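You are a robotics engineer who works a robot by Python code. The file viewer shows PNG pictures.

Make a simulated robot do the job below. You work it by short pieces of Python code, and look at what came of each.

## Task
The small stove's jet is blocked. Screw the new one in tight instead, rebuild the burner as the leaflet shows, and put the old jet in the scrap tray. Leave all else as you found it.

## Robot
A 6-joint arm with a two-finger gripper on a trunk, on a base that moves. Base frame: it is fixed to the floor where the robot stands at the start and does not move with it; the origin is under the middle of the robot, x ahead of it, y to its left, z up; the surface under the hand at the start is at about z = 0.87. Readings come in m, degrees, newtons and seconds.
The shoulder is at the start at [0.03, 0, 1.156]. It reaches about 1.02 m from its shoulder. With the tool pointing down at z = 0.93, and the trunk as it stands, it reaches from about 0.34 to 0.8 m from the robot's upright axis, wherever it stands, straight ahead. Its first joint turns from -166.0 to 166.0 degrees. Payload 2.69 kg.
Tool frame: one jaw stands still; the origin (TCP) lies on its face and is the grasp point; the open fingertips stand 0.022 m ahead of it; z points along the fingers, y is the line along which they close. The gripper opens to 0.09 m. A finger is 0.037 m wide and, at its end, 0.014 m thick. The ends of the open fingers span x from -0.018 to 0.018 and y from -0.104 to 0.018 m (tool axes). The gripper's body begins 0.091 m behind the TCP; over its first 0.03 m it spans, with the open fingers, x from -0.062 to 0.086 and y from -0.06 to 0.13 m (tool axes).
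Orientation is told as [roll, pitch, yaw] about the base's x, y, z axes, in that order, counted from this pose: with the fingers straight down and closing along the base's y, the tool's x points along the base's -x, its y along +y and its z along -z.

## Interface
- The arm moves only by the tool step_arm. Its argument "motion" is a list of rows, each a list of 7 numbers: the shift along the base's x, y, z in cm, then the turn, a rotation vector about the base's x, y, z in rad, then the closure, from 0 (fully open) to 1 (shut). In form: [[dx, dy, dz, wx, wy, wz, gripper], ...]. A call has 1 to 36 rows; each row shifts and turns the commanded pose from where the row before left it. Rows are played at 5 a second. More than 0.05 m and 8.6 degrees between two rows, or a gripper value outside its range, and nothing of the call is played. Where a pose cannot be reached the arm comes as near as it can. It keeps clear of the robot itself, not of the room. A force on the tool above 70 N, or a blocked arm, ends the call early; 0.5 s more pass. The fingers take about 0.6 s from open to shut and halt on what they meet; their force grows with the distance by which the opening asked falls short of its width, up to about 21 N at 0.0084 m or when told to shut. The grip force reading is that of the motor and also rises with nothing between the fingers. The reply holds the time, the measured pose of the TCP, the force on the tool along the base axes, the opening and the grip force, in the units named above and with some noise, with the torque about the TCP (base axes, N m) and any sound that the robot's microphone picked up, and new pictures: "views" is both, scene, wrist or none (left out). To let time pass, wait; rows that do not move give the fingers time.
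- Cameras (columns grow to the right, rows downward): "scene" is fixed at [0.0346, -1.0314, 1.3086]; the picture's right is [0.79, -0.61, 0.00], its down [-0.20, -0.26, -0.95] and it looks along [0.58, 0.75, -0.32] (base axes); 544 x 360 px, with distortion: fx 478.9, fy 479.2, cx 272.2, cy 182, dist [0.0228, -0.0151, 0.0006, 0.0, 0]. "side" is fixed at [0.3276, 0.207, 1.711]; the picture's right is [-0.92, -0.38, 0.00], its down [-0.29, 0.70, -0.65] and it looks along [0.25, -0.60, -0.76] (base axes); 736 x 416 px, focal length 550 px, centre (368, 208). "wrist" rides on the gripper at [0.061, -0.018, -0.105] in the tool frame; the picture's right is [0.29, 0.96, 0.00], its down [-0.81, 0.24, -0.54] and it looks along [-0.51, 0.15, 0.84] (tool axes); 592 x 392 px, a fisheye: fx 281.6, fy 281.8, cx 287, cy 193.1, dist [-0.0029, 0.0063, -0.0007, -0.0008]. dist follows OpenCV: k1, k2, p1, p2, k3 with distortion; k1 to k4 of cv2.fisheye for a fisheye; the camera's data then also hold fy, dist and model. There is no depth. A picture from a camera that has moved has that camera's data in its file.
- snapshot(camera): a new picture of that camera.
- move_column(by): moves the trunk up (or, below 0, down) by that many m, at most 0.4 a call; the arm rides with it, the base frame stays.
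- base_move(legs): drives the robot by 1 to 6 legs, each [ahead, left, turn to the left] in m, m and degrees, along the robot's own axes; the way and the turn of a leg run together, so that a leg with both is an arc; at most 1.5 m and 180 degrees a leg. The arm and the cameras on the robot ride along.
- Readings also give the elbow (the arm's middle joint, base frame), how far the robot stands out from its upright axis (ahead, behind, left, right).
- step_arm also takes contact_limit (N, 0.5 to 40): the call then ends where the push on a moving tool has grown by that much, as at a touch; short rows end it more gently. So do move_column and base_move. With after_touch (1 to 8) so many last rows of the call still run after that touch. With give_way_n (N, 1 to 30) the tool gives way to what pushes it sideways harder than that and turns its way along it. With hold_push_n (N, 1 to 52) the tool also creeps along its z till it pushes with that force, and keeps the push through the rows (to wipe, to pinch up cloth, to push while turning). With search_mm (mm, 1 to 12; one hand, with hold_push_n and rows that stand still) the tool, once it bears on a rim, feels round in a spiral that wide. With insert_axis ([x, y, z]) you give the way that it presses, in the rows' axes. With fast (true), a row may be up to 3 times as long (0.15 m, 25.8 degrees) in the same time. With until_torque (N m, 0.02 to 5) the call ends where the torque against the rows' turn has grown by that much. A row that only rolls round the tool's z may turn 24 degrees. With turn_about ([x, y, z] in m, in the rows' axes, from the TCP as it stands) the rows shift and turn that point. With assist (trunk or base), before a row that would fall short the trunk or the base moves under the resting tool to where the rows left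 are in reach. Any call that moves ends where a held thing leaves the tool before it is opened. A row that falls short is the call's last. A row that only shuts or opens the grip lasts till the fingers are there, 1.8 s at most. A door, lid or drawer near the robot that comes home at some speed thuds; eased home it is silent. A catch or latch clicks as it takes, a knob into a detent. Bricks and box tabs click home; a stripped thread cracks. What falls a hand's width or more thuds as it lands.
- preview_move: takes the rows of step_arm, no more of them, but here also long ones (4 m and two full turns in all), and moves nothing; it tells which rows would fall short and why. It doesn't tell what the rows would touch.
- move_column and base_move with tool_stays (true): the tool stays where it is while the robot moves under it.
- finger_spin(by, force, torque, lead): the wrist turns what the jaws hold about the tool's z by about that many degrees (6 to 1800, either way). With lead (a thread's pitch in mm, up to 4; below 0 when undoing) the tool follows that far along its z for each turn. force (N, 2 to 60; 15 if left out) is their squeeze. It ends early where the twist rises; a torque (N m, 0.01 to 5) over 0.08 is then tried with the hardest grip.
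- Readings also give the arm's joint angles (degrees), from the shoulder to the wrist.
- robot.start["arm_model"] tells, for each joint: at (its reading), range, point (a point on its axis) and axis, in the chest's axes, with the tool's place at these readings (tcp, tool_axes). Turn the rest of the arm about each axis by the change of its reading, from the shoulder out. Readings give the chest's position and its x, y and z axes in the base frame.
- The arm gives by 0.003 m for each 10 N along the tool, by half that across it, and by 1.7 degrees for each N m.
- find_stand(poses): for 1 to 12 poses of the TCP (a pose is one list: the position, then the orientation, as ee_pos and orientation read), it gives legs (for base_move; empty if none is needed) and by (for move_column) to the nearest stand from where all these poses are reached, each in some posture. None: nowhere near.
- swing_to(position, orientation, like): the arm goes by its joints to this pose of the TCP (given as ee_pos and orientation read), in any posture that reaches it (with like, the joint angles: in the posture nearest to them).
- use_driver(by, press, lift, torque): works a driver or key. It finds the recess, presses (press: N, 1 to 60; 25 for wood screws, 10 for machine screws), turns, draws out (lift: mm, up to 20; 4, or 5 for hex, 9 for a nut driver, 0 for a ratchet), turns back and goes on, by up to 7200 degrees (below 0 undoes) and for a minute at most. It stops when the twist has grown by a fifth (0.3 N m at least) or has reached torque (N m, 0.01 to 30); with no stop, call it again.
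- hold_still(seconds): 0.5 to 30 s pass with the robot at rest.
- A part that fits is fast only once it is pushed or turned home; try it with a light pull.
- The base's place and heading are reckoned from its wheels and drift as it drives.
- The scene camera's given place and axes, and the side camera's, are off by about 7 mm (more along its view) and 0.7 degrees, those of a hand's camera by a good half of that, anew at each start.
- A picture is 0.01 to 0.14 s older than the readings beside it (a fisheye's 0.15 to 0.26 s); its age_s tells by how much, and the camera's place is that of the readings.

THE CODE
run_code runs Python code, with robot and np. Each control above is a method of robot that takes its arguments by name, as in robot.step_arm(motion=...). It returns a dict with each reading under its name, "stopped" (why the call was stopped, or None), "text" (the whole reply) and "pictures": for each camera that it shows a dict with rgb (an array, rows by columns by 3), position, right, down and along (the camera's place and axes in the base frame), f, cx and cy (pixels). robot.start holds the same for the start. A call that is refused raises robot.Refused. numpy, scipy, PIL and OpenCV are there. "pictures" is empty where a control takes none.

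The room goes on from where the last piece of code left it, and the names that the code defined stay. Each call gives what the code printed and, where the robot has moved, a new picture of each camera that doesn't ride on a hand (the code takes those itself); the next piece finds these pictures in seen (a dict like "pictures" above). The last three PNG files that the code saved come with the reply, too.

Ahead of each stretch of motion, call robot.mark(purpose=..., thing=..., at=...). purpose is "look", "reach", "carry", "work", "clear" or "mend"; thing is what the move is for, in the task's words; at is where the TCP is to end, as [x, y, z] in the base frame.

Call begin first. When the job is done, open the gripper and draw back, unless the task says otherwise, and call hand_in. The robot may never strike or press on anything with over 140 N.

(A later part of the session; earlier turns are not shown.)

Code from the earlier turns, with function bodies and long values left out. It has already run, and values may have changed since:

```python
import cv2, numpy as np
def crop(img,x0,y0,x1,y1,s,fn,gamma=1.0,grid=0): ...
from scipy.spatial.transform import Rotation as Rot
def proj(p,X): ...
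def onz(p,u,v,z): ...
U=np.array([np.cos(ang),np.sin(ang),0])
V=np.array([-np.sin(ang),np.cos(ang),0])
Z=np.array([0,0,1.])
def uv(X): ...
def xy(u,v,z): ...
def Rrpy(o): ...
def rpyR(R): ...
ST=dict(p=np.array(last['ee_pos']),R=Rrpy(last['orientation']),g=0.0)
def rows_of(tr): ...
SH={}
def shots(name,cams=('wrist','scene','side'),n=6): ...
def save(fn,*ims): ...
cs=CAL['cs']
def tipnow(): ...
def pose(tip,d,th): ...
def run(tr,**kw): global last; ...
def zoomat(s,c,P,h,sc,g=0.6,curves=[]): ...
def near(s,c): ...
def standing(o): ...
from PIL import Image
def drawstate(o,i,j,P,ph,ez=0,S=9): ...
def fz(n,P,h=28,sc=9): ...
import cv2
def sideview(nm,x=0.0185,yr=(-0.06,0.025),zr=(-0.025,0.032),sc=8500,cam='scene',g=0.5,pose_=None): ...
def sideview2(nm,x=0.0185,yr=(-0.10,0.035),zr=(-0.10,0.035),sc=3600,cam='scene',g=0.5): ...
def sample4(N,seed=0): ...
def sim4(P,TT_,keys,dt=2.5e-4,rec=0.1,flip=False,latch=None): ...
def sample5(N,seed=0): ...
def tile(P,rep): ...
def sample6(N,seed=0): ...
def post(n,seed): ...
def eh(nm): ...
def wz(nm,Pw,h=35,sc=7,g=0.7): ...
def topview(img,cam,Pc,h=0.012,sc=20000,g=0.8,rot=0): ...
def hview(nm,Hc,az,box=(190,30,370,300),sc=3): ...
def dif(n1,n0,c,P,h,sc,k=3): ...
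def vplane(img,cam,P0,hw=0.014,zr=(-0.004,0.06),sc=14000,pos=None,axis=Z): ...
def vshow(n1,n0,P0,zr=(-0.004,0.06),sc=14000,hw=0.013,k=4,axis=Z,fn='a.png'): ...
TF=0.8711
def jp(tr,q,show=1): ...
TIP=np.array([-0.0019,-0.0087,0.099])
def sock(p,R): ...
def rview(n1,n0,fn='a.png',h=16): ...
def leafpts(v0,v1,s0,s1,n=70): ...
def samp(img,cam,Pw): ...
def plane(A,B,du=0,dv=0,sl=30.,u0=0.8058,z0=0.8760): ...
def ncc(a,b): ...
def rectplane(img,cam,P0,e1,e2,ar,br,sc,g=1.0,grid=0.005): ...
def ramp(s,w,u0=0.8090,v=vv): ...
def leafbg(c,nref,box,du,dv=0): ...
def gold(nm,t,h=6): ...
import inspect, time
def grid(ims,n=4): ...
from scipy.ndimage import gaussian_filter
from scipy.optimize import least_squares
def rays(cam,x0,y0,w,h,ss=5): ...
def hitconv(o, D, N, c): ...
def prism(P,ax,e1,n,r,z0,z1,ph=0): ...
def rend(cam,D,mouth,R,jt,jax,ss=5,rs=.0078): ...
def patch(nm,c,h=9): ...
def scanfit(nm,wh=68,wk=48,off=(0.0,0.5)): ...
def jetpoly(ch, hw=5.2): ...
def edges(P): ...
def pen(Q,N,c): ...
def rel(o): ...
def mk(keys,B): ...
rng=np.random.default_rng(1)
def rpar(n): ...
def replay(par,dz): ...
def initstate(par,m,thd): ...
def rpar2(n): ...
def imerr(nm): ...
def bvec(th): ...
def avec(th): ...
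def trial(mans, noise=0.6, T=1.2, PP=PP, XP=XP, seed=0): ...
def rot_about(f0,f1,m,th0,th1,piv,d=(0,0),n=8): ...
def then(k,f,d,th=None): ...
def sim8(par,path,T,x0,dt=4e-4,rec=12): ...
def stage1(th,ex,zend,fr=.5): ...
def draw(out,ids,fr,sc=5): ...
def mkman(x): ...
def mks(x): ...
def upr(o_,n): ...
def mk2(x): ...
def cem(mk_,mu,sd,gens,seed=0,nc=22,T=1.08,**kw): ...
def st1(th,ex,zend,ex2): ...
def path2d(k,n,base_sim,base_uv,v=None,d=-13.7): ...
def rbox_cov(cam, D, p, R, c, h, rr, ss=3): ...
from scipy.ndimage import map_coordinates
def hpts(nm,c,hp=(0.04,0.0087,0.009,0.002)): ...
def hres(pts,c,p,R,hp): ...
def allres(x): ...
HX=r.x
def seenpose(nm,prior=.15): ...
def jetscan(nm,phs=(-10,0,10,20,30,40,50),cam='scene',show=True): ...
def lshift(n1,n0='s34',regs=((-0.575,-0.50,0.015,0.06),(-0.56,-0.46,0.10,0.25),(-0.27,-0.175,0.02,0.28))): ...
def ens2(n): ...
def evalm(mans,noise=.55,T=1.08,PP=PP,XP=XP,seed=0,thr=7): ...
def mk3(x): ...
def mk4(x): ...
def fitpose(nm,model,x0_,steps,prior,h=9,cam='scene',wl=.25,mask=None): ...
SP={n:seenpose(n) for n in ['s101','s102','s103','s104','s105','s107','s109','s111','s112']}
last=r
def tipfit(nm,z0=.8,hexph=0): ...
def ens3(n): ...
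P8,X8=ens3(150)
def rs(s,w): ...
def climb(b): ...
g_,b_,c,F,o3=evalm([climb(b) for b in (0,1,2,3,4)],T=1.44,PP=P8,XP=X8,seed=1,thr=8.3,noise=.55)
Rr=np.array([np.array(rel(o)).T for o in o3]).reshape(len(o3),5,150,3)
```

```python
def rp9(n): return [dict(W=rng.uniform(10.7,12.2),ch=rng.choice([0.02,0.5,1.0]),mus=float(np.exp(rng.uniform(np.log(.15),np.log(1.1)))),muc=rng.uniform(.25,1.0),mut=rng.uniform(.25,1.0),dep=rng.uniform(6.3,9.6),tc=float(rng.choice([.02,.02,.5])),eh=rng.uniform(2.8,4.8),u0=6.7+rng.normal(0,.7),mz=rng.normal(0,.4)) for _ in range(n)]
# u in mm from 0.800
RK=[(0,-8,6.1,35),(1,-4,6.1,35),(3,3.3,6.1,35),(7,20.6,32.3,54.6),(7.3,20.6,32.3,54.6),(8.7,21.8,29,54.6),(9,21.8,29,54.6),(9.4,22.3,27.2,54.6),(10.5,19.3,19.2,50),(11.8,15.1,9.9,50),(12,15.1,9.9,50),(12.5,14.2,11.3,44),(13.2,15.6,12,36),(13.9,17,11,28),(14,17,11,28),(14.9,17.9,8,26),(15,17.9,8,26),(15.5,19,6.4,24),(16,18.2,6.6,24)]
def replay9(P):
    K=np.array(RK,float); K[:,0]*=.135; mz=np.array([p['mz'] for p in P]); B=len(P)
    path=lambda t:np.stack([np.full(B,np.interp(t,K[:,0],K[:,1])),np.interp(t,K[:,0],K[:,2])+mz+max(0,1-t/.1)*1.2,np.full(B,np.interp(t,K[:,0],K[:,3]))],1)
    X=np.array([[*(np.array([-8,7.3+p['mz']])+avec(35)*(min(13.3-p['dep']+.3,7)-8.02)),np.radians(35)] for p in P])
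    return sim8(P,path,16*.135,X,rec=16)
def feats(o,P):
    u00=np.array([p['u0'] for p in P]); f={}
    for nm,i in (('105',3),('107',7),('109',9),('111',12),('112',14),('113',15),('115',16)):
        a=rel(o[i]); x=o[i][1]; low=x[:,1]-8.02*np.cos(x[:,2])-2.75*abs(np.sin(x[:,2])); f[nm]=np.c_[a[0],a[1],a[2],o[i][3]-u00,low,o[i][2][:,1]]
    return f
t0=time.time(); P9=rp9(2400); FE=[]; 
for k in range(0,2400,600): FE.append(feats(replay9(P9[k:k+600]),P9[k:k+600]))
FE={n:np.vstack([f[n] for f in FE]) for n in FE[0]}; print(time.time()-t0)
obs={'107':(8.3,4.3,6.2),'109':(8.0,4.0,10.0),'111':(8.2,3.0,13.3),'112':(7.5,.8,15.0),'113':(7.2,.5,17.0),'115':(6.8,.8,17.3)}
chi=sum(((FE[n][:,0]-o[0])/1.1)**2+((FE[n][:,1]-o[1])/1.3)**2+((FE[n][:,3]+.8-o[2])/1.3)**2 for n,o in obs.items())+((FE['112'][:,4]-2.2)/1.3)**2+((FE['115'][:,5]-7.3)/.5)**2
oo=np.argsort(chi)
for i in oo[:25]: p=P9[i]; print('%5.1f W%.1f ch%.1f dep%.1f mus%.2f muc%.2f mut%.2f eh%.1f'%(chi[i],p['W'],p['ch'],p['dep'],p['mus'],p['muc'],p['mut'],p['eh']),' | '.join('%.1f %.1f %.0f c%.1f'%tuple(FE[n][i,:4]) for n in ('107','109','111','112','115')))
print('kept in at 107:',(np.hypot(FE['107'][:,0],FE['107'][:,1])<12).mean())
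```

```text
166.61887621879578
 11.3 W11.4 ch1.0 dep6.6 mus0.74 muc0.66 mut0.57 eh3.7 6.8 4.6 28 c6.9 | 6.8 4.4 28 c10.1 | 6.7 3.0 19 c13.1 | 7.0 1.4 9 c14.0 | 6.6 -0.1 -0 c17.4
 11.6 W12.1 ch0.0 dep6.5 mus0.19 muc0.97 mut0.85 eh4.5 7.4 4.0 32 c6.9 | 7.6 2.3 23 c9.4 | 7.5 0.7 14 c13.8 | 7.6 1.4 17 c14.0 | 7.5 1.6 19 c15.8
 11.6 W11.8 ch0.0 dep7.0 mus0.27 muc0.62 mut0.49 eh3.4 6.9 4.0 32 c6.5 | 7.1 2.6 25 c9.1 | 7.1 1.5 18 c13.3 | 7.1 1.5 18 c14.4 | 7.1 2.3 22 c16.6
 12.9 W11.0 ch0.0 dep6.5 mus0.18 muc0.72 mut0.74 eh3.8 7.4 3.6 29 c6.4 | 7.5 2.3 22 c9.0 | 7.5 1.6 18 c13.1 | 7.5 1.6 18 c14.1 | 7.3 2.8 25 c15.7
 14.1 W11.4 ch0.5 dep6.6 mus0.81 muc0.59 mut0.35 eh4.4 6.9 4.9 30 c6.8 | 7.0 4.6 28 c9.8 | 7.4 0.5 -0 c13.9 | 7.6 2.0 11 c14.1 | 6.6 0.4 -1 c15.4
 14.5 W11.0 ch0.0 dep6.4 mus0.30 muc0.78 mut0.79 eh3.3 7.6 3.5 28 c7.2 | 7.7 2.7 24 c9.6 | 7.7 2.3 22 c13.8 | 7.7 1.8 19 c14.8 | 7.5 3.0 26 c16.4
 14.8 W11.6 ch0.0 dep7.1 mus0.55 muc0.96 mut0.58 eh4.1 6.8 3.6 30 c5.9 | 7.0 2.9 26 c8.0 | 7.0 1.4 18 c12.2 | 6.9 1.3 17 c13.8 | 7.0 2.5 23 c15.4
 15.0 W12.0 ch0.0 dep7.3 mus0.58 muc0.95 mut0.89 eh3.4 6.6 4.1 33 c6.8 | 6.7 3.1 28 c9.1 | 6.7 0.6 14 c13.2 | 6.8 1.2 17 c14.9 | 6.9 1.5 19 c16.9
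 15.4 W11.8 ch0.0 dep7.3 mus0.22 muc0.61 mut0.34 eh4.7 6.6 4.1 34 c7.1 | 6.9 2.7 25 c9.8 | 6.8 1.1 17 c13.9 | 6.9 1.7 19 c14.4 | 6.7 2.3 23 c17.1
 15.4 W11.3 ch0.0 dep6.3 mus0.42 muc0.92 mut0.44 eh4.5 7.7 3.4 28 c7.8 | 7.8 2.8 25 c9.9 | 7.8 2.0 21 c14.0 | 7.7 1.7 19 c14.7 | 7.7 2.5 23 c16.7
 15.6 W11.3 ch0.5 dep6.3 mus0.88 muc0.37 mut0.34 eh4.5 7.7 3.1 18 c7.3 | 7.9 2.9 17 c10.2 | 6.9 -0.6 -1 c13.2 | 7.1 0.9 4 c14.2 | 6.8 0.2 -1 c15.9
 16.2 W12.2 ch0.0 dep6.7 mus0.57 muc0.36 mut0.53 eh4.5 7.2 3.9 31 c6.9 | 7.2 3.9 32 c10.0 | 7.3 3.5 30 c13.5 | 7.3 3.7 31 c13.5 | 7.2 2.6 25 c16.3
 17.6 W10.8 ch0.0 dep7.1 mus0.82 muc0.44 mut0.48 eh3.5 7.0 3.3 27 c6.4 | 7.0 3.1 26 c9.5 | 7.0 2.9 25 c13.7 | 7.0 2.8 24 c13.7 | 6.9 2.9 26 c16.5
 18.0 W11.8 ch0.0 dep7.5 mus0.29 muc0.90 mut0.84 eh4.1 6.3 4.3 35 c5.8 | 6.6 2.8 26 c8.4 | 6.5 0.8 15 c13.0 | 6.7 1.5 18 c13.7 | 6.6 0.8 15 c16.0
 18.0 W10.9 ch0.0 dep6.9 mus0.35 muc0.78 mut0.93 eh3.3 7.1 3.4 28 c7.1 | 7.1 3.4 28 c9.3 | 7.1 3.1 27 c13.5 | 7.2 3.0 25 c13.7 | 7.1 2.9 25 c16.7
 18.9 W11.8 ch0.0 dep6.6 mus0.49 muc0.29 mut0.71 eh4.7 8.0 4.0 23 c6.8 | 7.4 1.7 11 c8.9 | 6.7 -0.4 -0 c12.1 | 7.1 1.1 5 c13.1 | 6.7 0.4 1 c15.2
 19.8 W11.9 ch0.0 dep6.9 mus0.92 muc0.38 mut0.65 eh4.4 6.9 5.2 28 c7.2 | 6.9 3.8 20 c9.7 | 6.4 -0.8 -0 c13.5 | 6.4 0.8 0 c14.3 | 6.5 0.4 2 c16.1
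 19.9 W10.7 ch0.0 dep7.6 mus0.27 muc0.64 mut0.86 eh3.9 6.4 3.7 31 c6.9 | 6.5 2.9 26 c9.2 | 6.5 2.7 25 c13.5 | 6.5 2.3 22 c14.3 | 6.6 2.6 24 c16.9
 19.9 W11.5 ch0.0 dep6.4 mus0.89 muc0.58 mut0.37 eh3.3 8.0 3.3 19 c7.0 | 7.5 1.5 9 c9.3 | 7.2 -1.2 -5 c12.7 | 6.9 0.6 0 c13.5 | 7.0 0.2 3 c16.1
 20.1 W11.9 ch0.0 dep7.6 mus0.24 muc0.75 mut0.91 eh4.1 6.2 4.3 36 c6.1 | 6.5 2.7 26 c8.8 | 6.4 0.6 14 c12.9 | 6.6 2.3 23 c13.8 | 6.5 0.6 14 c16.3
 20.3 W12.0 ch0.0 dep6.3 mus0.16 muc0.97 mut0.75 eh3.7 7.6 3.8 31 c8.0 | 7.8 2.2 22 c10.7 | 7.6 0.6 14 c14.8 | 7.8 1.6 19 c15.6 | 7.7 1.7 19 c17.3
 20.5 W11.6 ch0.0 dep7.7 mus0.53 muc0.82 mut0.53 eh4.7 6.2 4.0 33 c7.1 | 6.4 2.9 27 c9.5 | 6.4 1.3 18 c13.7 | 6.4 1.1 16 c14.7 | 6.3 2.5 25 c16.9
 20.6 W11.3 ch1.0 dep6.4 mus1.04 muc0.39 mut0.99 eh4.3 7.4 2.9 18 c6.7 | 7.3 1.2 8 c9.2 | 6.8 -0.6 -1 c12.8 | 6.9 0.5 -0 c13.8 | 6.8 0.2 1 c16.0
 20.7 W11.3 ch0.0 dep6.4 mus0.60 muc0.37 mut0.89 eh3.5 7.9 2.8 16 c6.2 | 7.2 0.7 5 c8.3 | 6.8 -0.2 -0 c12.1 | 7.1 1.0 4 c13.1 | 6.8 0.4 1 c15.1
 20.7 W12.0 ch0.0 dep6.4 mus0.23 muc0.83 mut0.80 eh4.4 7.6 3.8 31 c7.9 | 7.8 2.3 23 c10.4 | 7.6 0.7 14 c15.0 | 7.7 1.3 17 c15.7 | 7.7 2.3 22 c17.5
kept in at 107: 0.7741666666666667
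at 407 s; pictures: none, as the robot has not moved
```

```python
def sim9(par,path,T,x0,dt=1.25e-4,rec=12,env='card'):
    B=len(par); g=9810.; G=lambda k:np.array([p[k] for p in par],np.float32); c64=np.complex64; f32=np.float32
    cz=lambda A:(A[...,0]+1j*A[...,1])
    H=cz(np.array([jetpoly(max(p['ch'],.25),p.get('hw',5.2))[0] for p in par])-[5.28,0]); tc=np.maximum(G('tc'),.2)[:,None]
    K=cz(np.array([jetpoly(0.1)[1]]*B)-[5.28,0]); K=np.concatenate([K[:,:2],K[:,2:3]-tc,K[:,2:3]-1j*tc,K[:,3:4]+1j*tc,K[:,3:4]-tc],1)
    def ed(P):
        N,c=edges(np.stack([P.real,P.imag],-1)); return cz(N).astype(c64),c.astype(f32)
    nH,cH=ed(H); nK,cK=ed(K); JP=np.concatenate([H,K[:,2:]],1).astype(c64); nj=10
    W=G('W')[:,None]/2; dep=G('dep')[:,None]; lips=np.concatenate([1j*W,-1j*W,7.8j+0*W,-7.8j+0*W],1).astype(c64)
    u0=G('u0').astype(float); eh_=G('eh')[:,None]; x=cz(np.array(x0)[:,:2]); a=np.array(x0)[:,2].copy(); v=0*x; w=0*a; I=17.; k=f32(1e7); cn=f32(600.);ct=f32(200.); kt=f32(4e6)
    cnt=(('mus',nj+2+2+2),('muc',2+nj),('mut',nj)); M=np.concatenate([np.repeat(G(n)[:,None],c,1) for n,c in cnt],1); nS=16; nC=12
    n1,n2=(c64(-.866+.5j),c64(-.87-.49j)) if env=='card' else (c64(-1),c64(1j))
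    s=np.zeros(M.shape,f32); out=[]; n=int(round(T/dt)); sp=path(0.); off=0*x; dot=lambda p,q:p.real*q.real+p.imag*q.imag; Fm=np.zeros(B); ar=np.arange(B)[:,None]
    for it in range(n):
        s1=path((it+1)*dt); sv=(s1-sp)/dt; sp=s1; m=cz(sp)+off; es=(-1j*np.exp(1j*np.radians(sp[:,2])))[:,None].astype(c64); ej=(-1j*np.exp(1j*a))[:,None].astype(c64)
        mr=(m-x)[:,None].astype(c64); P=JP*ej; q=(P-mr)*es.conj(); y=abs(q.imag); sg=np.sign(q.imag)
        de=-q.real; di=y-W; end=de<di; dw=np.where(y<7.8,np.minimum(de,di),-1); nw=np.where(end,c64(1),c64(-1j)*sg)*es
        db=np.where(y[:,:2]<7,-dep-q.real[:,:2],-1)
        Lp=mr+lips*es; Ce=(u0[:,None]+1j*eh_-x[:,None]).astype(c64); O=np.concatenate([Lp[:,:2],Ce],1); ql=(O*ej.conj())[:,:,None]; dd=[];nr=[]
        for N_,c_ in ((nH,cH),(nK,cK)):
            d=dot(ql,N_[:,None,:])-c_[:,None,:]; i=d.argmax(-1); dd.append(-d.max(-1)); nr.append(-N_[ar,i]*ej)
        c1=-dot(P-Ce,n1); c2=-dot(P-Ce,n2)
        r=np.concatenate([P,P[:,:2],Lp[:,:2],Lp[:,:2],Ce,Ce,P,P],1); D=np.concatenate([dw,db,dd[0][:,:2],dd[1][:,:2],dd[0][:,2:],dd[1][:,2:],np.minimum(c1,c2),-P.imag-x.imag[:,None].astype(f32)],1)
        Nn=np.concatenate([nw,es,es,nr[0][:,:2],nr[1][:,:2],nr[0][:,2:],nr[1][:,2:],np.where(c1<c2,n1,n2),np.full(P.shape,1j,c64)],1)
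        vq=v[:,None].astype(c64)+(1j*w[:,None]).astype(c64)*r; vq[:,:nS]-=cz(sv)[:,None].astype(c64)+(1j*np.radians(sv[:,2:])).astype(c64)*(r[:,:nS]-mr); vq*=Nn.conj()
        fn=np.where(D>0,np.maximum(0,k*D-cn*vq.real),0); lim=M*fn; s=np.minimum(np.maximum(s+vq.imag*(kt*f32(dt)),-lim),lim); F=(fn+c64(1j)*np.minimum(np.maximum(-s-ct*vq.imag,-lim),lim))*Nn
        v=(v+dt*(F.sum(1)-1j*g))*(1-dt*10); w=(w+dt*(r.real*F.imag-r.imag*F.real).sum(1)/I)*(1-dt*10); x=x+v*dt; a=a+w*dt
        lp=np.minimum(-dot(Lp-Ce,n1),-dot(Lp-Ce,n2)).max(1); Fs=-F[:,:nS].sum(1)+1j*np.maximum(0,-(Lp.imag.min(1)+x.imag))*4e6
        if env=='card': u0+=np.clip((-F[:,nS:nS+nC].real.sum(1)-16*g)/k*.2,0,.02)+np.clip(lp,0,.02)
        else: Fs=Fs-np.maximum(lp,0)*4e6
        off=off+(Fs/7e5-off)*.008; Fm=np.maximum(Fm,abs(off)*3.5)
        if (it+1)%(n//rec)==0 or it==0:
            X=x[:,None]; un=lambda A:np.stack([A.real,A.imag],-1); bx=lambda a0,a1,b0,b1:un(m[:,None]+np.concatenate([a0+1j*b0+0*W,a0+1j*b1+0*W,a1+1j*b1+0*W,a1+1j*b0+0*W],1)*es)
            out.append((it*dt,np.c_[x.real,x.imag,a],np.c_[m.real,m.imag,sp[:,2]],u0.copy(),un(X+H*ej),un(X+K*ej),[bx(-20,0,W,7.8),bx(-20,0,-7.8,-W),bx(-20,-dep,-7,7)],Fm.copy()))
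    return out
sim8_=sim8; sim8=sim9
def rp9(n): return [dict(W=rng.uniform(10.7,12.4),ch=rng.choice([0.25,0.6,1.0]),mus=float(np.exp(rng.uniform(np.log(.15),np.log(1.1)))),muc=rng.uniform(.25,1.0),mut=rng.uniform(.25,1.0),dep=rng.uniform(6.2,8.6),tc=float(rng.choice([.2,.2,.5])),eh=rng.uniform(2.8,4.8),u0=6.7+rng.normal(0,.7),mz=rng.normal(0.2,.4)) for _ in range(n)]
def replay9(P,ts=.1):
    K=np.array(RK,float); K[:,0]*=ts; mz=np.array([p['mz'] for p in P]); B=len(P)
    path=lambda t:np.stack([np.full(B,np.interp(t,K[:,0],K[:,1])),np.interp(t,K[:,0],K[:,2])+mz+max(0,1-t/.08)*1.2,np.full(B,np.interp(t,K[:,0],K[:,3]))],1)
    X=np.array([[*(np.array([-8,7.3+p['mz']])+avec(35)*(min(13.3-p['dep']+.05,7.2)-8.02)+[0,0]),np.radians(35)] for p in P])
    return sim9(P,path,16*ts,X,rec=16)
t0=time.time(); P9=rp9(500); o9=replay9(P9); FE=feats(o9,P9); print(time.time()-t0)
def chi9(FE): return sum(((FE[n][:,0]-o[0])/1.1)**2+((FE[n][:,1]-o[1])/1.3)**2+((FE[n][:,3]+.3-o[2])/1.3)**2 for n,o in obs.items())+((FE['112'][:,4]-2.2)/1.3)**2+((FE['115'][:,5]-7.3)/.5)**2
def top9(P9,FE,n=20):
    chi=chi9(FE); oo=np.argsort(chi)
    for i in oo[:n]: p=P9[i]; print('%5.1f W%.1f ch%.1f dep%.1f mus%.2f muc%.2f mut%.2f eh%.1f'%(chi[i],p['W'],p['ch'],p['dep'],p['mus'],p['muc'],p['mut'],p['eh']),' | '.join('%.1f %.1f %.0f c%.1f'%tuple(FE[n][i,:4]) for n in ('107','109','111','112','115')))
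    print('kept in at 107:',((np.hypot(FE['107'][:,0],FE['107'][:,1])<12)&(abs(FE['107'][:,2])<45)).mean()); return oo
oo=top9(P9,FE)
Image.fromarray(draw(o9,oo[:6],[2,3,4,7,9,12,14,15,16],5)).save('a.png')
```

```text
44.7288134098053
 16.3 W11.9 ch1.0 dep6.3 mus0.61 muc0.29 mut0.92 eh4.1 7.6 3.6 23 c7.0 | 7.6 2.8 18 c9.9 | 7.2 -1.1 -3 c13.4 | 7.2 0.8 3 c14.1 | 7.1 0.5 2 c16.3
 17.6 W12.1 ch0.2 dep6.3 mus0.38 muc0.55 mut0.90 eh4.7 8.1 4.3 26 c8.5 | 7.8 2.4 15 c10.9 | 7.6 -0.1 -4 c14.6 | 7.0 0.9 -0 c14.6 | 7.0 0.7 -0 c15.5
 19.1 W12.1 ch1.0 dep6.2 mus0.28 muc0.29 mut0.81 eh3.8 7.7 4.4 29 c7.3 | 7.7 2.4 16 c10.0 | 7.6 -1.3 -10 c13.5 | 7.1 0.8 0 c13.8 | 7.0 0.6 -0 c15.4
 20.9 W11.9 ch0.6 dep6.4 mus0.76 muc0.47 mut0.80 eh3.6 7.7 3.2 20 c7.4 | 7.4 1.1 9 c9.8 | 7.0 -1.0 -2 c13.4 | 6.9 0.4 0 c14.2 | 6.8 0.7 -0 c15.7
 21.0 W12.0 ch0.2 dep6.3 mus1.03 muc0.33 mut0.67 eh4.5 8.0 3.5 21 c7.9 | 7.8 2.2 14 c10.6 | 7.3 -1.2 -4 c14.0 | 7.0 0.8 0 c14.4 | 7.0 -0.0 1 c15.5
 23.6 W12.4 ch0.6 dep6.8 mus0.22 muc0.26 mut0.44 eh4.2 7.8 5.1 33 c7.1 | 7.7 5.1 33 c10.0 | 8.6 4.9 29 c13.7 | 9.4 3.8 18 c13.7 | 6.6 0.5 1 c15.2
 23.6 W12.3 ch0.2 dep6.8 mus0.57 muc0.38 mut0.64 eh3.3 7.4 3.6 23 c6.8 | 7.2 1.6 12 c9.3 | 6.8 -1.5 -5 c12.9 | 6.6 0.8 1 c13.4 | 6.5 0.8 -1 c15.8
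 24.6 W11.7 ch1.0 dep6.5 mus0.79 muc0.33 mut0.90 eh4.6 7.4 2.9 18 c7.4 | 7.1 0.7 7 c9.8 | 6.8 -0.8 -2 c13.7 | 6.7 0.6 0 c14.3 | 6.7 0.4 -0 c15.9
 25.2 W12.3 ch0.6 dep6.8 mus0.90 muc0.69 mut0.49 eh3.5 7.7 4.9 32 c7.6 | 7.3 3.0 18 c9.9 | 7.1 -2.1 -10 c13.3 | 6.5 0.9 -0 c13.5 | 6.6 0.0 2 c16.1
 25.5 W11.4 ch1.0 dep6.6 mus0.19 muc0.45 mut0.91 eh3.5 8.7 3.9 24 c8.6 | 7.2 1.6 9 c9.7 | 7.2 -1.7 -10 c13.4 | 6.8 0.4 -0 c14.5 | 6.8 0.2 1 c16.9
 25.9 W12.0 ch0.2 dep6.3 mus0.54 muc0.63 mut0.95 eh3.4 8.0 3.8 23 c6.8 | 7.7 1.8 12 c9.2 | 7.6 -1.9 -9 c12.7 | 7.0 0.8 -0 c12.9 | 7.0 0.3 -0 c16.0
 25.9 W11.8 ch0.2 dep6.3 mus0.74 muc0.95 mut0.28 eh4.3 8.2 3.3 19 c7.5 | 7.6 1.3 9 c9.6 | 7.6 -2.0 -10 c13.2 | 7.1 0.4 -1 c13.7 | 7.2 -0.4 -2 c16.4
 26.1 W12.3 ch0.2 dep6.9 mus0.56 muc0.45 mut0.84 eh3.3 7.5 3.9 25 c7.1 | 7.2 2.0 14 c9.5 | 6.9 -1.8 -7 c13.0 | 6.4 1.0 -0 c13.2 | 6.5 0.7 -1 c16.2
 26.4 W12.1 ch0.2 dep6.5 mus0.40 muc0.48 mut0.78 eh4.3 7.9 3.8 23 c6.8 | 7.6 1.8 12 c9.2 | 7.5 -1.5 -10 c12.8 | 6.8 0.8 -0 c13.0 | 6.8 0.6 -0 c14.6
 27.3 W11.8 ch0.6 dep6.4 mus0.26 muc0.42 mut0.68 eh2.9 7.9 3.4 21 c7.2 | 7.0 0.7 0 c8.8 | 7.3 -1.5 -7 c13.2 | 6.9 0.7 -0 c13.6 | 6.9 0.3 -0 c17.3
 27.4 W11.4 ch0.2 dep6.3 mus0.62 muc0.61 mut0.37 eh4.7 8.2 2.4 14 c7.4 | 7.3 0.4 4 c9.2 | 7.3 -1.1 -4 c13.2 | 7.1 0.2 1 c14.1 | 7.1 0.2 -1 c15.3
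 27.5 W12.2 ch0.6 dep6.8 mus0.55 muc0.80 mut0.57 eh4.0 7.3 3.7 24 c6.9 | 7.2 1.8 13 c9.5 | 7.0 -2.0 -9 c13.0 | 6.5 0.8 -1 c13.3 | 6.7 0.2 3 c16.1
 27.9 W11.8 ch0.6 dep6.4 mus0.40 muc0.51 mut0.26 eh4.1 8.0 3.4 21 c7.7 | 7.5 1.4 10 c9.9 | 7.6 -2.4 -14 c14.3 | 6.9 0.7 -0 c14.3 | 6.9 0.1 -0 c16.3
 28.2 W11.9 ch0.2 dep6.7 mus0.52 muc0.59 mut0.36 eh4.4 7.7 3.1 19 c7.0 | 7.1 1.1 8 c9.2 | 7.0 -1.4 -5 c12.9 | 6.6 0.8 -0 c13.3 | 6.7 0.2 1 c15.6
 28.5 W12.3 ch0.2 dep6.9 mus0.78 muc0.80 mut0.81 eh2.9 7.4 3.7 23 c7.0 | 7.1 1.7 12 c9.4 | 6.9 -2.0 -9 c12.9 | 6.6 0.2 -3 c13.4 | 6.6 -0.1 -3 c17.9
kept in at 107: 0.9
at 407 s; pictures: a.png
```

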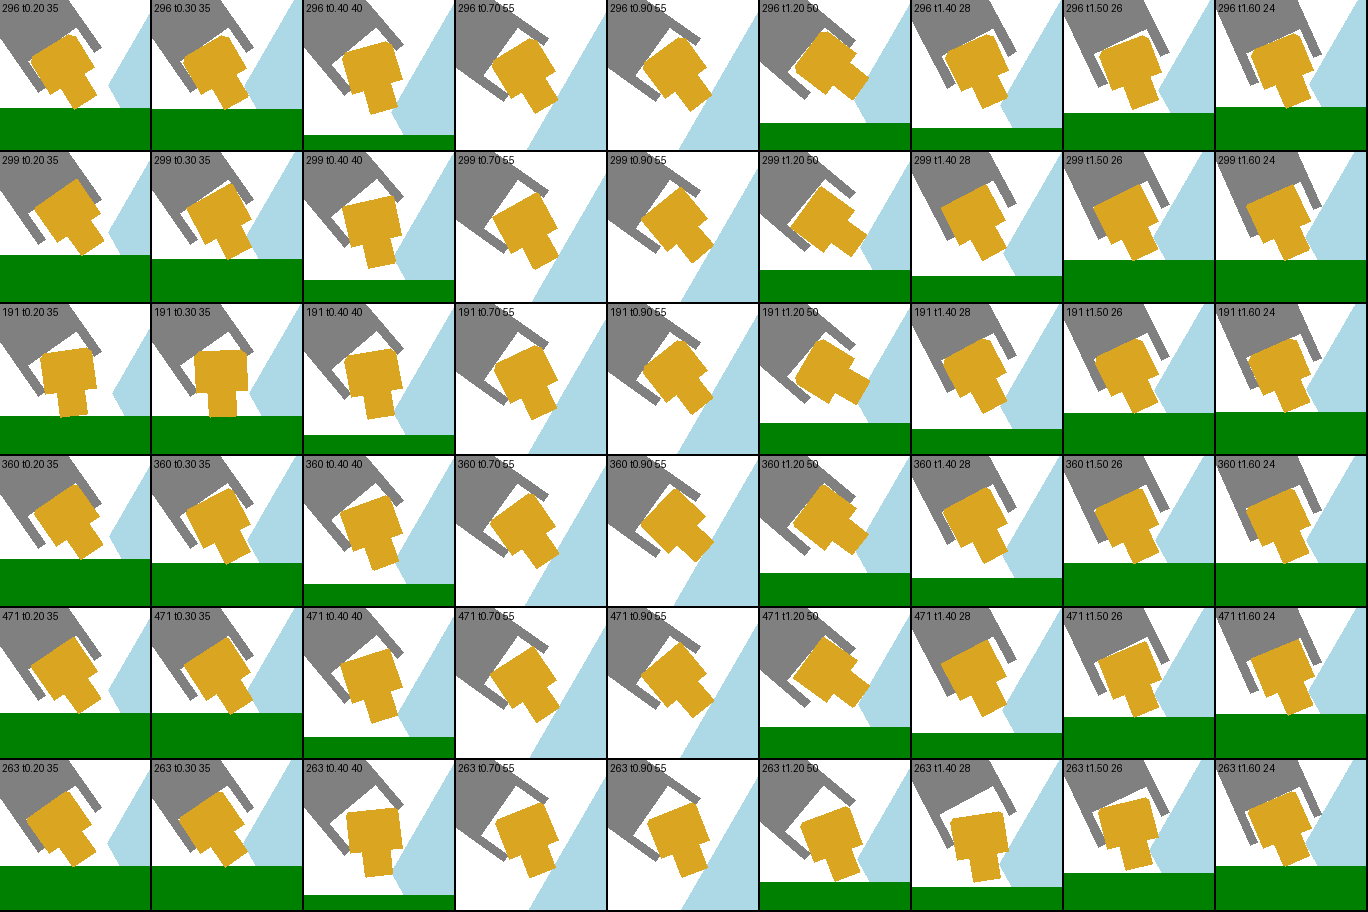

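```python
sel=[i for i in oo[:80] if FE['115'][i,0]<7.6 and abs(FE['115'][i,2])<15][:48]; e=o9[-1]
PA=[dict(P9[i],u0=e[3][i]-e[2][i,0]+rng.uniform(0,1.2),mz=e[2][i,1]-7.3) for i in sel]; XA=e[1][sel].copy(); XA[:,0]-=e[2][sel,0]
print(len(sel),np.percentile([p['u0'] for p in PA],[10,50,90]).round(1))
def mk5(x): return [(0,0,7.3,24),(.25,x[0],x[1],x[2]),(.42,x[3],x[4],x[5]),(.62,*rs(12,x[6]),x[7]),(1,*rs(34,x[8]),min(x[9],64))]
def score5(mans,seed):
    g_,b_,c,F,o3=evalm(mans,T=.54,PP=PA,XP=XA,seed=seed,noise=.55); R_=np.array(rel(o3[-1])).T.reshape(len(mans),-1,3)
    ok=(R_[...,0]<8.6)&(abs(R_[...,2])<27); kept=(np.hypot(R_[...,0],R_[...,1])<13)&(abs(R_[...,2])<42); return ok,kept,c,o3
mu=np.array([.5,7.4,36,2.5,9,42,4.8,50,4,60.]); sd=np.array([1.2,.5,6,1.2,1.2,6,1,5,1,4.]); t0=time.time()
for gen in range(7):
    Xs=mu+sd*rng.normal(size=(18,len(mu))); Xs[0]=mu; ok,kept,c,_=score5([mk5(x) for x in Xs],gen)
    sc=.4*ok.mean(1)+kept.mean(1)-.008*c.mean(1); o5=np.argsort(-sc)[:5]; mu=.3*mu+.7*Xs[o5].mean(0); sd=.65*sd+.4*Xs[o5].std(0)
    print(gen,'mean ok %.2f kept %.2f best %.2f %.2f card %.1f'%(ok[0].mean(),kept[0].mean(),ok[o5[0]].mean(),kept[o5[0]].mean(),c[o5[0]].mean()),mu.round(1))
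print(time.time()-t0)
```

```text
48 [4.4 5.  5.7]
0 mean ok 0.77 kept 0.83 best 0.90 0.96 card 6.8 [ 1.2  7.5 34.2  2.8  8.5 42.4  4.4 50.6  3.8 60.4]
1 mean ok 0.85 kept 0.88 best 0.92 0.98 card 7.6 [ 1.4  7.4 35.   3.2  8.  45.6  4.2 52.7  4.  60.3]
2 mean ok 0.92 kept 0.98 best 0.96 0.98 card 7.4 [ 1.5  7.4 33.1  3.2  7.4 47.9  3.8 50.8  3.7 62.2]
3 mean ok 0.92 kept 0.96 best 0.96 1.00 card 6.8 [ 1.4  7.3 33.5  3.1  7.5 49.9  3.8 52.4  3.6 63.3]
4 mean ok 0.88 kept 0.92 best 0.92 1.00 card 6.0 [ 1.1  7.3 33.5  3.1  7.5 51.3  3.9 50.8  3.8 60.9]
5 mean ok 0.92 kept 0.96 best 0.98 1.00 card 5.5 [ 1.1  7.5 33.   2.9  7.  53.2  3.9 51.2  3.8 61.1]
6 mean ok 0.88 kept 0.98 best 0.96 1.00 card 5.7 [ 1.2  7.4 32.5  2.7  6.9 54.8  3.5 53.2  3.7 61. ]
134.2603030204773
at 407 s; pictures: none, as the robot has not moved
```

```python
ST['p']=SP['s115'][0]-Z*.0003   # where the tool stands (seen)
print(uv(tipnow()),rpyR(ST['R']))
def simpose(u_,z_,th): return pose(xy(0.8179+u_/1000,-0.478,TF+z_/1000),-13.7,th)
K=np.array([(0,0,7.2,24),(4.5,1.2,7.5,33),(12,2.8,7.2,50),(16,*rs(12,3.7),54),(21,*rs(34,3.7),61)])
from scipy.interpolate import PchipInterpolator
f=PchipInterpolator(K[:,0],K[:,1:]); idx=np.arange(1,22)
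pts=f(idx); 
for i in range(12,21):   # keep the ramp part on its plane
    s_=np.interp(idx[i],[12,13,14,16,19,20,21],[0,2.6,5.5,12,27,31.5,34]); w_=np.interp(idx[i],[12,14,21],[4.6,3.9,3.7]); pts[i,:2]=rs(s_,w_)
print(pts.round(1))
tr=[simpose(*q) for q in pts]
print(robot.preview_move(motion=rows_of(tr))['text'][:200])
Q=jp(tr,np.array(last['joint angles'])[[0,1,3,4,5,6]],0); print(abs(np.diff(Q,axis=0)).max(0).round(0))
robot.mark(purpose='carry',thing='new jet',at=[float(a) for a in tr[-1][0]])
r=run(tr)
d=shots('s116',n=20); p,R=seenpose('s116',.05); SP['s116']=(p,R); t=p+R@TIP; print(uv(t),rpyR(R),(t[2]-TF)*1000); lshift('s116')
pc=p+HX[-3:]/1000-R[:,2]*.0025
save('b.png',zoomat('s116','scene',t,16,22,0.8,sock(pc,R)),zoomat('s116','side',t,12,29,0.8,sock(pc,R)))
```

```text
[ 0.8179 -0.4778  0.8781] [  23.9985    0.2514 -103.57  ]
[[ 0.3  7.3 25.9]
 [ 0.6  7.4 27.9]
 [ 0.8  7.5 29.9]
 [ 1.1  7.5 32. ]
 [ 1.3  7.5 34.1]
 [ 1.5  7.5 36.5]
 [ 1.7  7.4 39. ]
 [ 1.8  7.4 41.6]
 [ 2.   7.3 44.1]
 [ 2.2  7.3 46.4]
 [ 2.4  7.2 48.4]
 [ 2.8  7.2 50. ]
 [ 4.3  9.  51.2]
 [ 6.1 11.3 52.1]
 [ 7.7 14.1 53. ]
 [ 9.4 16.9 54. ]
 [11.9 21.2 55.2]
 [14.4 25.5 56.5]
 [16.9 29.9 57.9]
 [19.2 33.7 59.4]
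 [20.5 35.9 61. ]]
every row is in reach
[ 1.  1.  3. 12.  3. 13.]
t 411.9 pos [0.6192, -0.6412, 0.9612] ori [60.8, 0.0, -104.1] F [-2.9, 1.9, -0.4] T [0.04, 0.07, 0.03] gap 0.0171 gf 20.8 J [47.3, 51.5, 0.0, 96.8, 127.2, 37.2, -61.5] stop None
   > joints allow a turn about the tool's z of: [230.0, -110.0]
   cmd [ 0.6218 -0.6416  0.9626] [  61.     0.  -103.7] err mm [-2.558   0.4104 -1.3993]
s116 n [24, 21] seen-cmd uvz [-1.2  0.3 -0.1] rms 0.17
[ 0.8372 -0.4777  0.9069] [  61.     0.  -103.7] 35.7570510480244
s116 (-0.575, -0.5, 0.015, 0.06) [('scene', 17.6, 0.8999999761581421), ('side', 23.9, 0.9100000262260437)]
s116 (-0.56, -0.46, 0.1, 0.25) [('scene', 15.1, 0.7699999809265137), ('side', 22.3, 0.8899999856948853)]
s116 (-0.27, -0.175, 0.02, 0.28) [('scene', 16.4, 0.49000000953674316), ('side', 21.9, 0.800000011920929)]
at 412 s; pictures: scene, side, b.png
```

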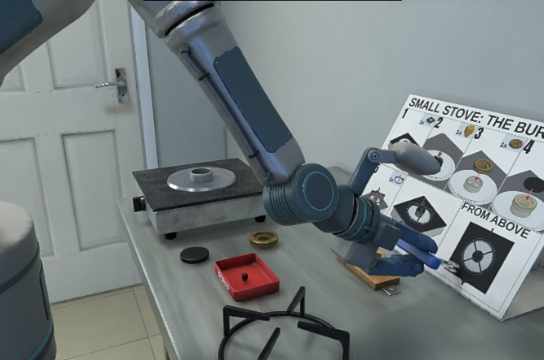

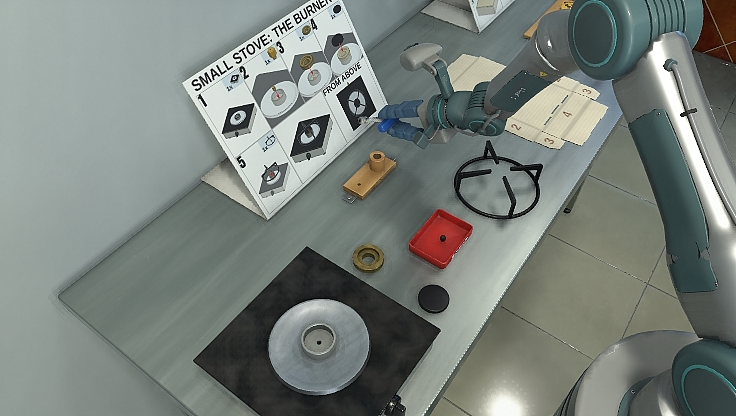

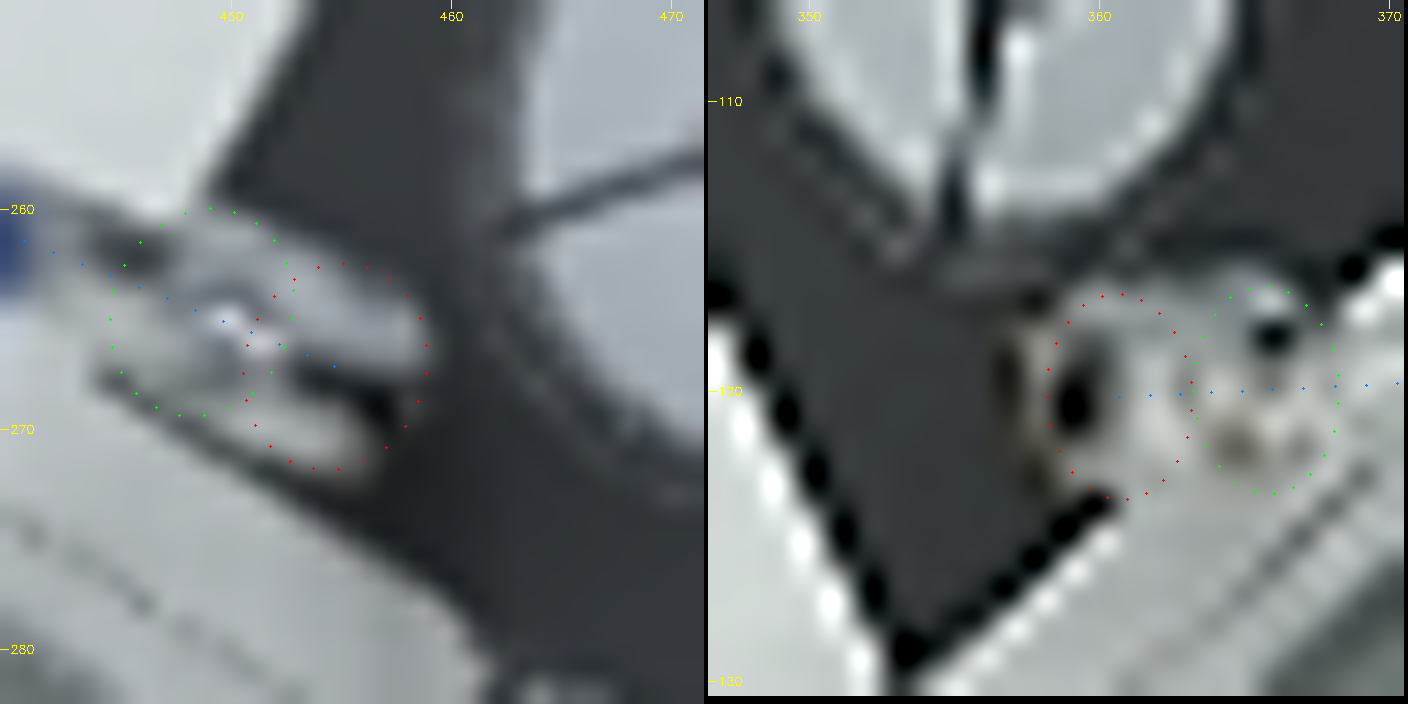

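```python
from scipy.optimize import minimize
def cardfit(nm,n0='s34',x0=None):
    A,B=np.meshgrid(np.linspace(-0.575,-0.175,130),np.linspace(0.012,0.28,90)); P0=plane(A,B); c0=plane(np.array(-0.478),np.array(0.))
    def mv(x):
        Rm=Rot.from_rotvec(np.radians(x[3]*U+x[4]*V+x[5]*Z)).as_matrix(); return Rm,c0+(x[0]*U+x[1]*V+x[2]*Z)/1000
    def S(n,c,P,sg):
        im=gaussian_filter(SH[n][c]['rgb'].astype(float).mean(-1),sg); q=proj(cs[c],P.reshape(-1,3)); return map_coordinates(im,[q[:,1],q[:,0]],order=1,cval=np.nan)
    def okm(n,c,P):
        im=SH[n][c]['rgb'].astype(float); q=proj(cs[c],P.reshape(-1,3)); ch=cv2.dilate(((im[...,2]-im[...,0])>24).astype(np.uint8),np.ones((7,7))); return map_coordinates(ch,[q[:,1],q[:,0]],order=0,cval=1)==0
    x=np.array([20,0,0,0,0,0.]) if x0 is None else x0
    for sg in (2.5,1.3,.7):
        ref={c:S(n0,c,P0,sg) for c in ('scene','side')}; IM={c:gaussian_filter(SH[nm][c]['rgb'].astype(float).mean(-1),sg) for c in ref}
        Rm,t=mv(x); ok={c:okm(n0,c,P0)&okm(nm,c,(P0-c0)@Rm.T+t)&np.isfinite(ref[c]) for c in ref}
        def f(x):
            Rm,t=mv(x); P=((P0-c0)@Rm.T+t).reshape(-1,3); out=[]
            for c in ref:
                q=proj(cs[c],P[ok[c]]); a=map_coordinates(IM[c],[q[:,1],q[:,0]],order=1,mode='nearest'); b=ref[c][ok[c]]; out.append(a*np.median(b)/np.median(a)-b)
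            return np.concatenate(out)
        r=least_squares(f,x,loss='cauchy',f_scale=8,diff_step=None,x_scale=[1,1,1,.3,.3,.3],jac=lambda z:np.stack([(f(z+e*s)-f(z-e*s))/(2*s) for e,s in zip(np.eye(6),[.3,.3,.3,.1,.1,.1])],1),max_nfev=25); x=r.x
    print(nm,'du,dv,dz (mm at v=-.478), rot about U,V,Z (deg)',x.round(2),'med',np.median(abs(r.fun)).round(1)); return x
xc=cardfit('s109',x0=np.array([10,0,0,0,0,1.])); xc=cardfit('s115',x0=np.array([17,0,0,0,0,1.7])); xc=cardfit('s116')
save('a.png',crop(SH['s34']['side']['rgb'],170,0,420,230,3,None),crop(SH['s116']['side']['rgb'],170,0,420,230,3,None))
save('b.png',crop(SH['s34']['scene']['rgb'],400,200,544,350,4,None),crop(SH['s116']['scene']['rgb'],400,200,544,350,4,None))
gold('s116',SP['s116'][0]+SP['s116'][1]@TIP+HX[-3:]/1000)
```

```text
s109 du,dv,dz (mm at v=-.478), rot about U,V,Z (deg) [ 9.68 -1.46  0.11 -0.02 -0.    1.47] med 3.6
s115 du,dv,dz (mm at v=-.478), rot about U,V,Z (deg) [17.23  0.53  0.69  0.07 -0.05  2.12] med 8.9
s116 du,dv,dz (mm at v=-.478), rot about U,V,Z (deg) [21.2   4.65  0.26 -0.01 -0.01  0.19] med 4.0
mouth px [455.7 267.5]
    [452 453 454 455 456 457 458 459 460 461 462]
264 [135 156 150 129  96  84  66  37  36  45  46] [-14 -16 -16 -15 -13 -12 -10  -8  -8  -7  -7]
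265 [111 134 147 144 127 123 121  53  32  37  45] [-12 -13 -16 -16 -15 -14 -11  -8  -7  -7  -7]
266 [164 112 116 121 129 129 126  70  34  36  51] [-11 -12 -14 -14 -14 -14 -11  -9  -7  -7  -7]
267 [108  61  53  72  85  93  92  58  32  32  37] [-10  -9 -10 -10 -10 -11  -9  -7  -6  -6  -6]
268 [107  57  26  25  25  32  44  32  28  31  33] [-9 -8 -7 -7 -7 -7 -6 -5 -6 -6 -6]
269 [132 109  86  63  18   7  42  34  26  28  31] [-8 -7 -5 -5 -4 -3 -3 -4 -5 -6 -6]
270 [158 147 132 103  53  16  27  23  23  27  30] [-8 -6 -5 -4 -2 -2 -1 -3 -5 -5 -6]
271 [108 133 133 102  65  29  20  21  23  27  29] [-7 -6 -4 -2 -1 -2 -2 -3 -5 -5 -6]
272 [39 56 65 62 48 22 18 21 23 26 29] [-7 -5 -3  0 -1 -1 -3 -4 -5 -5 -6]
273 [87 38 24 27 24 19 20 22 23 26 29] [-8 -6 -4 -2 -1 -3 -4 -4 -5 -6 -6]
274 [158 107  57  27  20  19  21  22  24  26  29] [-9 -8 -6 -5 -4 -4 -4 -5 -6 -5 -6]
275 [163 155 130  78  40  22  20  23  24  27  30] [-9 -9 -8 -7 -6 -6 -5 -6 -5 -5 -6]
at 412 s; pictures: a.png, b.png
```

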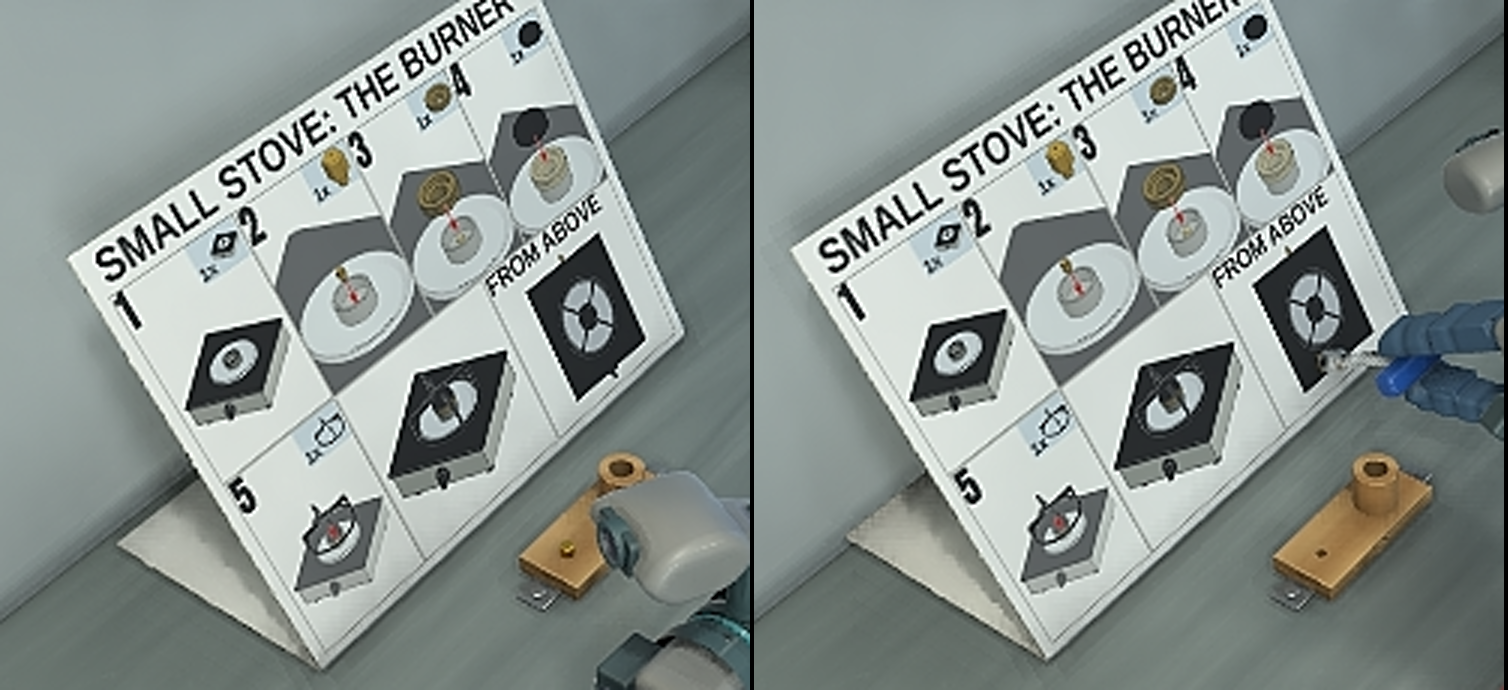

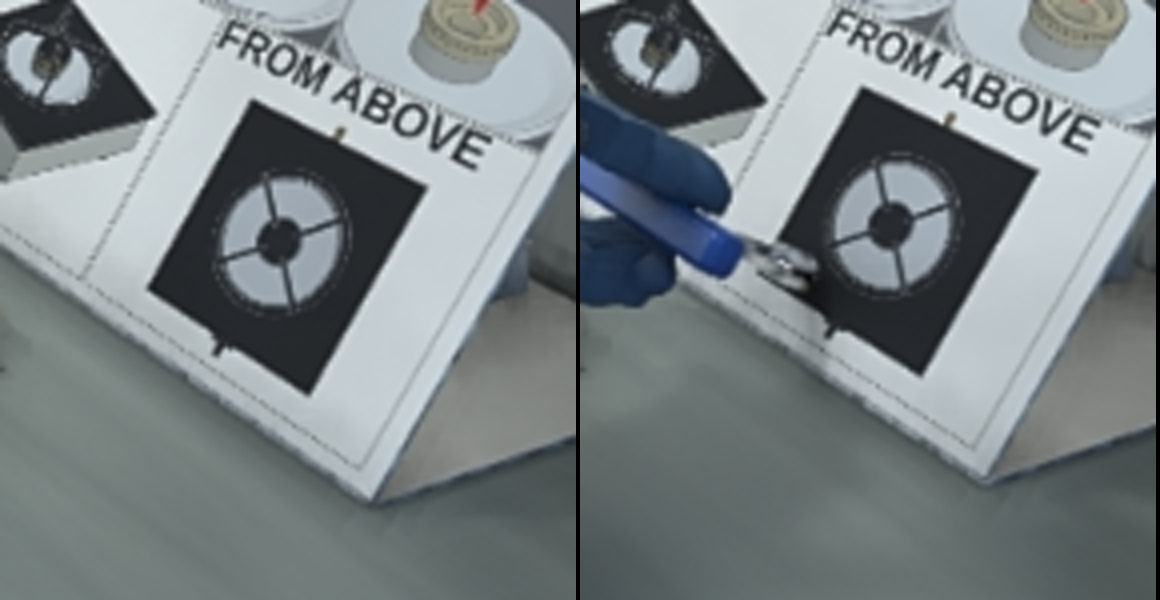

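```python
def topman(dip,the=87):
    w0=3.7
    return [(0,0,7.3,24),(.1,1.2,7.5,33),(.17,2.8,7.2,50),(.25,*rs(12,3.7),54),(.36,*rs(30,3.7),61),(.6,*rs(62,2.2),the),(.7,*rs(62-dip,2.0),the+2),(.8,*rs(62-dip,10),the+3),(.9,*rs(66,20),96),(1,*rs(66,20),96)]
g_,b_,c,F,o3=evalm([topman(d_) for d_ in (0,1.5,3,5)],T=1.26,PP=PA*2,XP=np.vstack([XA,XA]),seed=4,noise=.4)
for fr in (11,13,18):
    R_=np.array(rel(o3[fr])).T.reshape(4,-1,3)
    for k in range(4): print(fr,k,'in',(np.hypot(R_[k,:,0],R_[k,:,1])<12).mean().round(2),'flat',(abs(R_[k,:,2])<5).mean().round(2),'p',np.percentile(R_[k,:,0],[10,50,90]).round(1),'droop',np.percentile(R_[k,:,2],[10,50,90]).round(0))
```

```text
11 0 in 0.97 flat 0.27 p [6.7 7.4 7.9] droop [-0. 17. 24.]
11 1 in 0.97 flat 0.27 p [6.7 7.3 7.9] droop [-1. 16. 24.]
11 2 in 0.97 flat 0.28 p [6.7 7.4 7.9] droop [-1. 16. 23.]
11 3 in 0.97 flat 0.27 p [6.7 7.3 7.9] droop [-1. 14. 23.]
13 0 in 0.97 flat 0.29 p [6.8 7.5 8.7] droop [ 1. 12. 24.]
13 1 in 0.97 flat 0.4 p [6.6 7.5 8.3] droop [ 1.  7. 22.]
13 2 in 0.97 flat 0.53 p [6.5 7.5 8.3] droop [-0.  5. 21.]
13 3 in 0.97 flat 0.56 p [6.5 7.4 8.4] droop [-0.  4. 20.]
18 0 in 0.75 flat 0.5 p [-28.7   6.7   7.7] droop [ 0.  0. 24.]
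18 1 in 0.71 flat 0.52 p [-31.1   6.6   7.9] droop [-8.  0. 26.]
18 2 in 0.66 flat 0.56 p [-32.    6.5   7.6] droop [-20.   0.  20.]
18 3 in 0.69 flat 0.6 p [-31.5   6.6   7.7] droop [-14.   0.  20.]
at 412 s; pictures: none, as the robot has not moved
```

```python
e=o3[7]; n=96; sub=np.arange(n); st=np.array(rel(e)).T[:n]; print(e[0],e[2][:3].round(1),np.percentile(st,[10,50,90],axis=0).round(1))
keep=[i for i in sub if np.hypot(*st[i,:2])<11][:64]
# restart from that state, with the card's plane moved so the mouth is at the origin of rs2
PB=[];XB=[]
for i in keep:
    p=dict((PA*2)[i]); m=e[2][i]; p['mz']=0; sh=np.array(rs(34,3.5))-m[:2]; p['u0']=e[3][i]+sh[0]-sh[1]*.577; PB.append(p); XB.append(e[1][i]+[*sh,0])
XB=np.array(XB); thB=float(e[2][0,2])
def topman(dip,the,dw=.5,thr=96):
    k=[(0,*rs(34,3.5),thB),(.25,*rs(54,2.2),the),(.42,*rs(54-dip,2.2-dw),the)]
    for x in np.linspace(0,1,9)[1:]: y=(1-np.cos(x*np.pi))/2; k.append((.42+.4*x,*rs(54-dip,2.2-dw+6*y),the))
    return k+[(1,*rs(54-dip,8.2-dw),thr)]
cfg=[(0,88),(3,88),(6,88),(0,96),(3,96),(6,96),(0,104),(3,104)]
g_,b_,c,F,o4=evalm([topman(*c_) for c_ in cfg],T=1.08,PP=PB,XP=XB,seed=4,noise=.3)
for fr in (8,18):
    R_=np.array(rel(o4[fr])).T.reshape(len(cfg),-1,3)
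    for k in range(len(cfg)): print(fr,cfg[k],'in',(np.hypot(R_[k,:,0],R_[k,:,1])<12).mean().round(2),'flat',(abs(R_[k,:,2])<5).mean().round(2),'p',np.percentile(R_[k,:,0],[10,50,90]).round(1),'droop',np.percentile(R_[k,:,2],[10,50,90]).round(0))
R_=np.array(rel(o4[18])).T; nb=len(PB); ids=[i for i in range(4*nb,5*nb) if abs(R_[i,2])>5][:6]
print([(round(PB[i%nb]['mus'],2),round(PB[i%nb]['muc'],2),round(PB[i%nb]['W'],1)) for i in ids])
Image.fromarray(draw(o4,ids,[0,2,4,6,8,10,12,15,18],5)).save('a.png')
```

```text
0.489875 [[20.  35.9 64.1]
 [20.8 36.1 64.1]
 [19.8 36.3 64.1]] [[ 6.9  1.   3.9]
 [ 7.4  2.8 17.1]
 [ 7.9  4.2 25.8]]
8 (0, 88) in 1.0 flat 0.27 p [6.7 7.4 8. ] droop [ 0. 16. 25.]
8 (3, 88) in 1.0 flat 0.55 p [6.5 7.1 7.6] droop [-11.   0.  15.]
8 (6, 88) in 1.0 flat 0.55 p [6.6 7.2 7.8] droop [-18.   0.  10.]
8 (0, 96) in 1.0 flat 0.34 p [6.5 7.4 8. ] droop [-0. 16. 25.]
8 (3, 96) in 1.0 flat 0.44 p [6.6 7.2 7.6] droop [-12.   0.  13.]
8 (6, 96) in 1.0 flat 0.48 p [6.7 7.2 7.7] droop [-13.   0.  12.]
8 (0, 104) in 1.0 flat 0.41 p [6.6 7.3 8.1] droop [-2. 16. 25.]
8 (3, 104) in 1.0 flat 0.48 p [6.6 7.1 7.7] droop [-10.   0.  11.]
18 (0, 88) in 0.83 flat 0.31 p [6.5 7.3 8. ] droop [-0. 16. 53.]
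18 (3, 88) in 0.77 flat 0.61 p [6.5 7.1 9.8] droop [-0.  0. 43.]
18 (6, 88) in 0.75 flat 0.59 p [6.4 7.1 9.8] droop [-0.  2. 44.]
18 (0, 96) in 0.91 flat 0.44 p [6.6 7.2 8.2] droop [ 0. 14. 26.]
18 (3, 96) in 0.88 flat 0.52 p [6.5 7.2 9.6] droop [ 0.  1. 34.]
18 (6, 96) in 0.92 flat 0.64 p [6.5 7.1 9.1] droop [ 0.  0. 18.]
18 (0, 104) in 0.95 flat 0.53 p [6.6 7.1 7.9] droop [ 0.  0. 22.]
18 (3, 104) in 0.94 flat 0.7 p [6.5 7.  8.5] droop [ 0.  0. 15.]
[(0.38, 0.55, 12.1), (0.22, 0.26, 12.4), (0.57, 0.38, 12.3), (0.74, 0.95, 11.8), (0.56, 0.45, 12.3), (0.4, 0.48, 12.1)]
at 412 s; pictures: a.png
```

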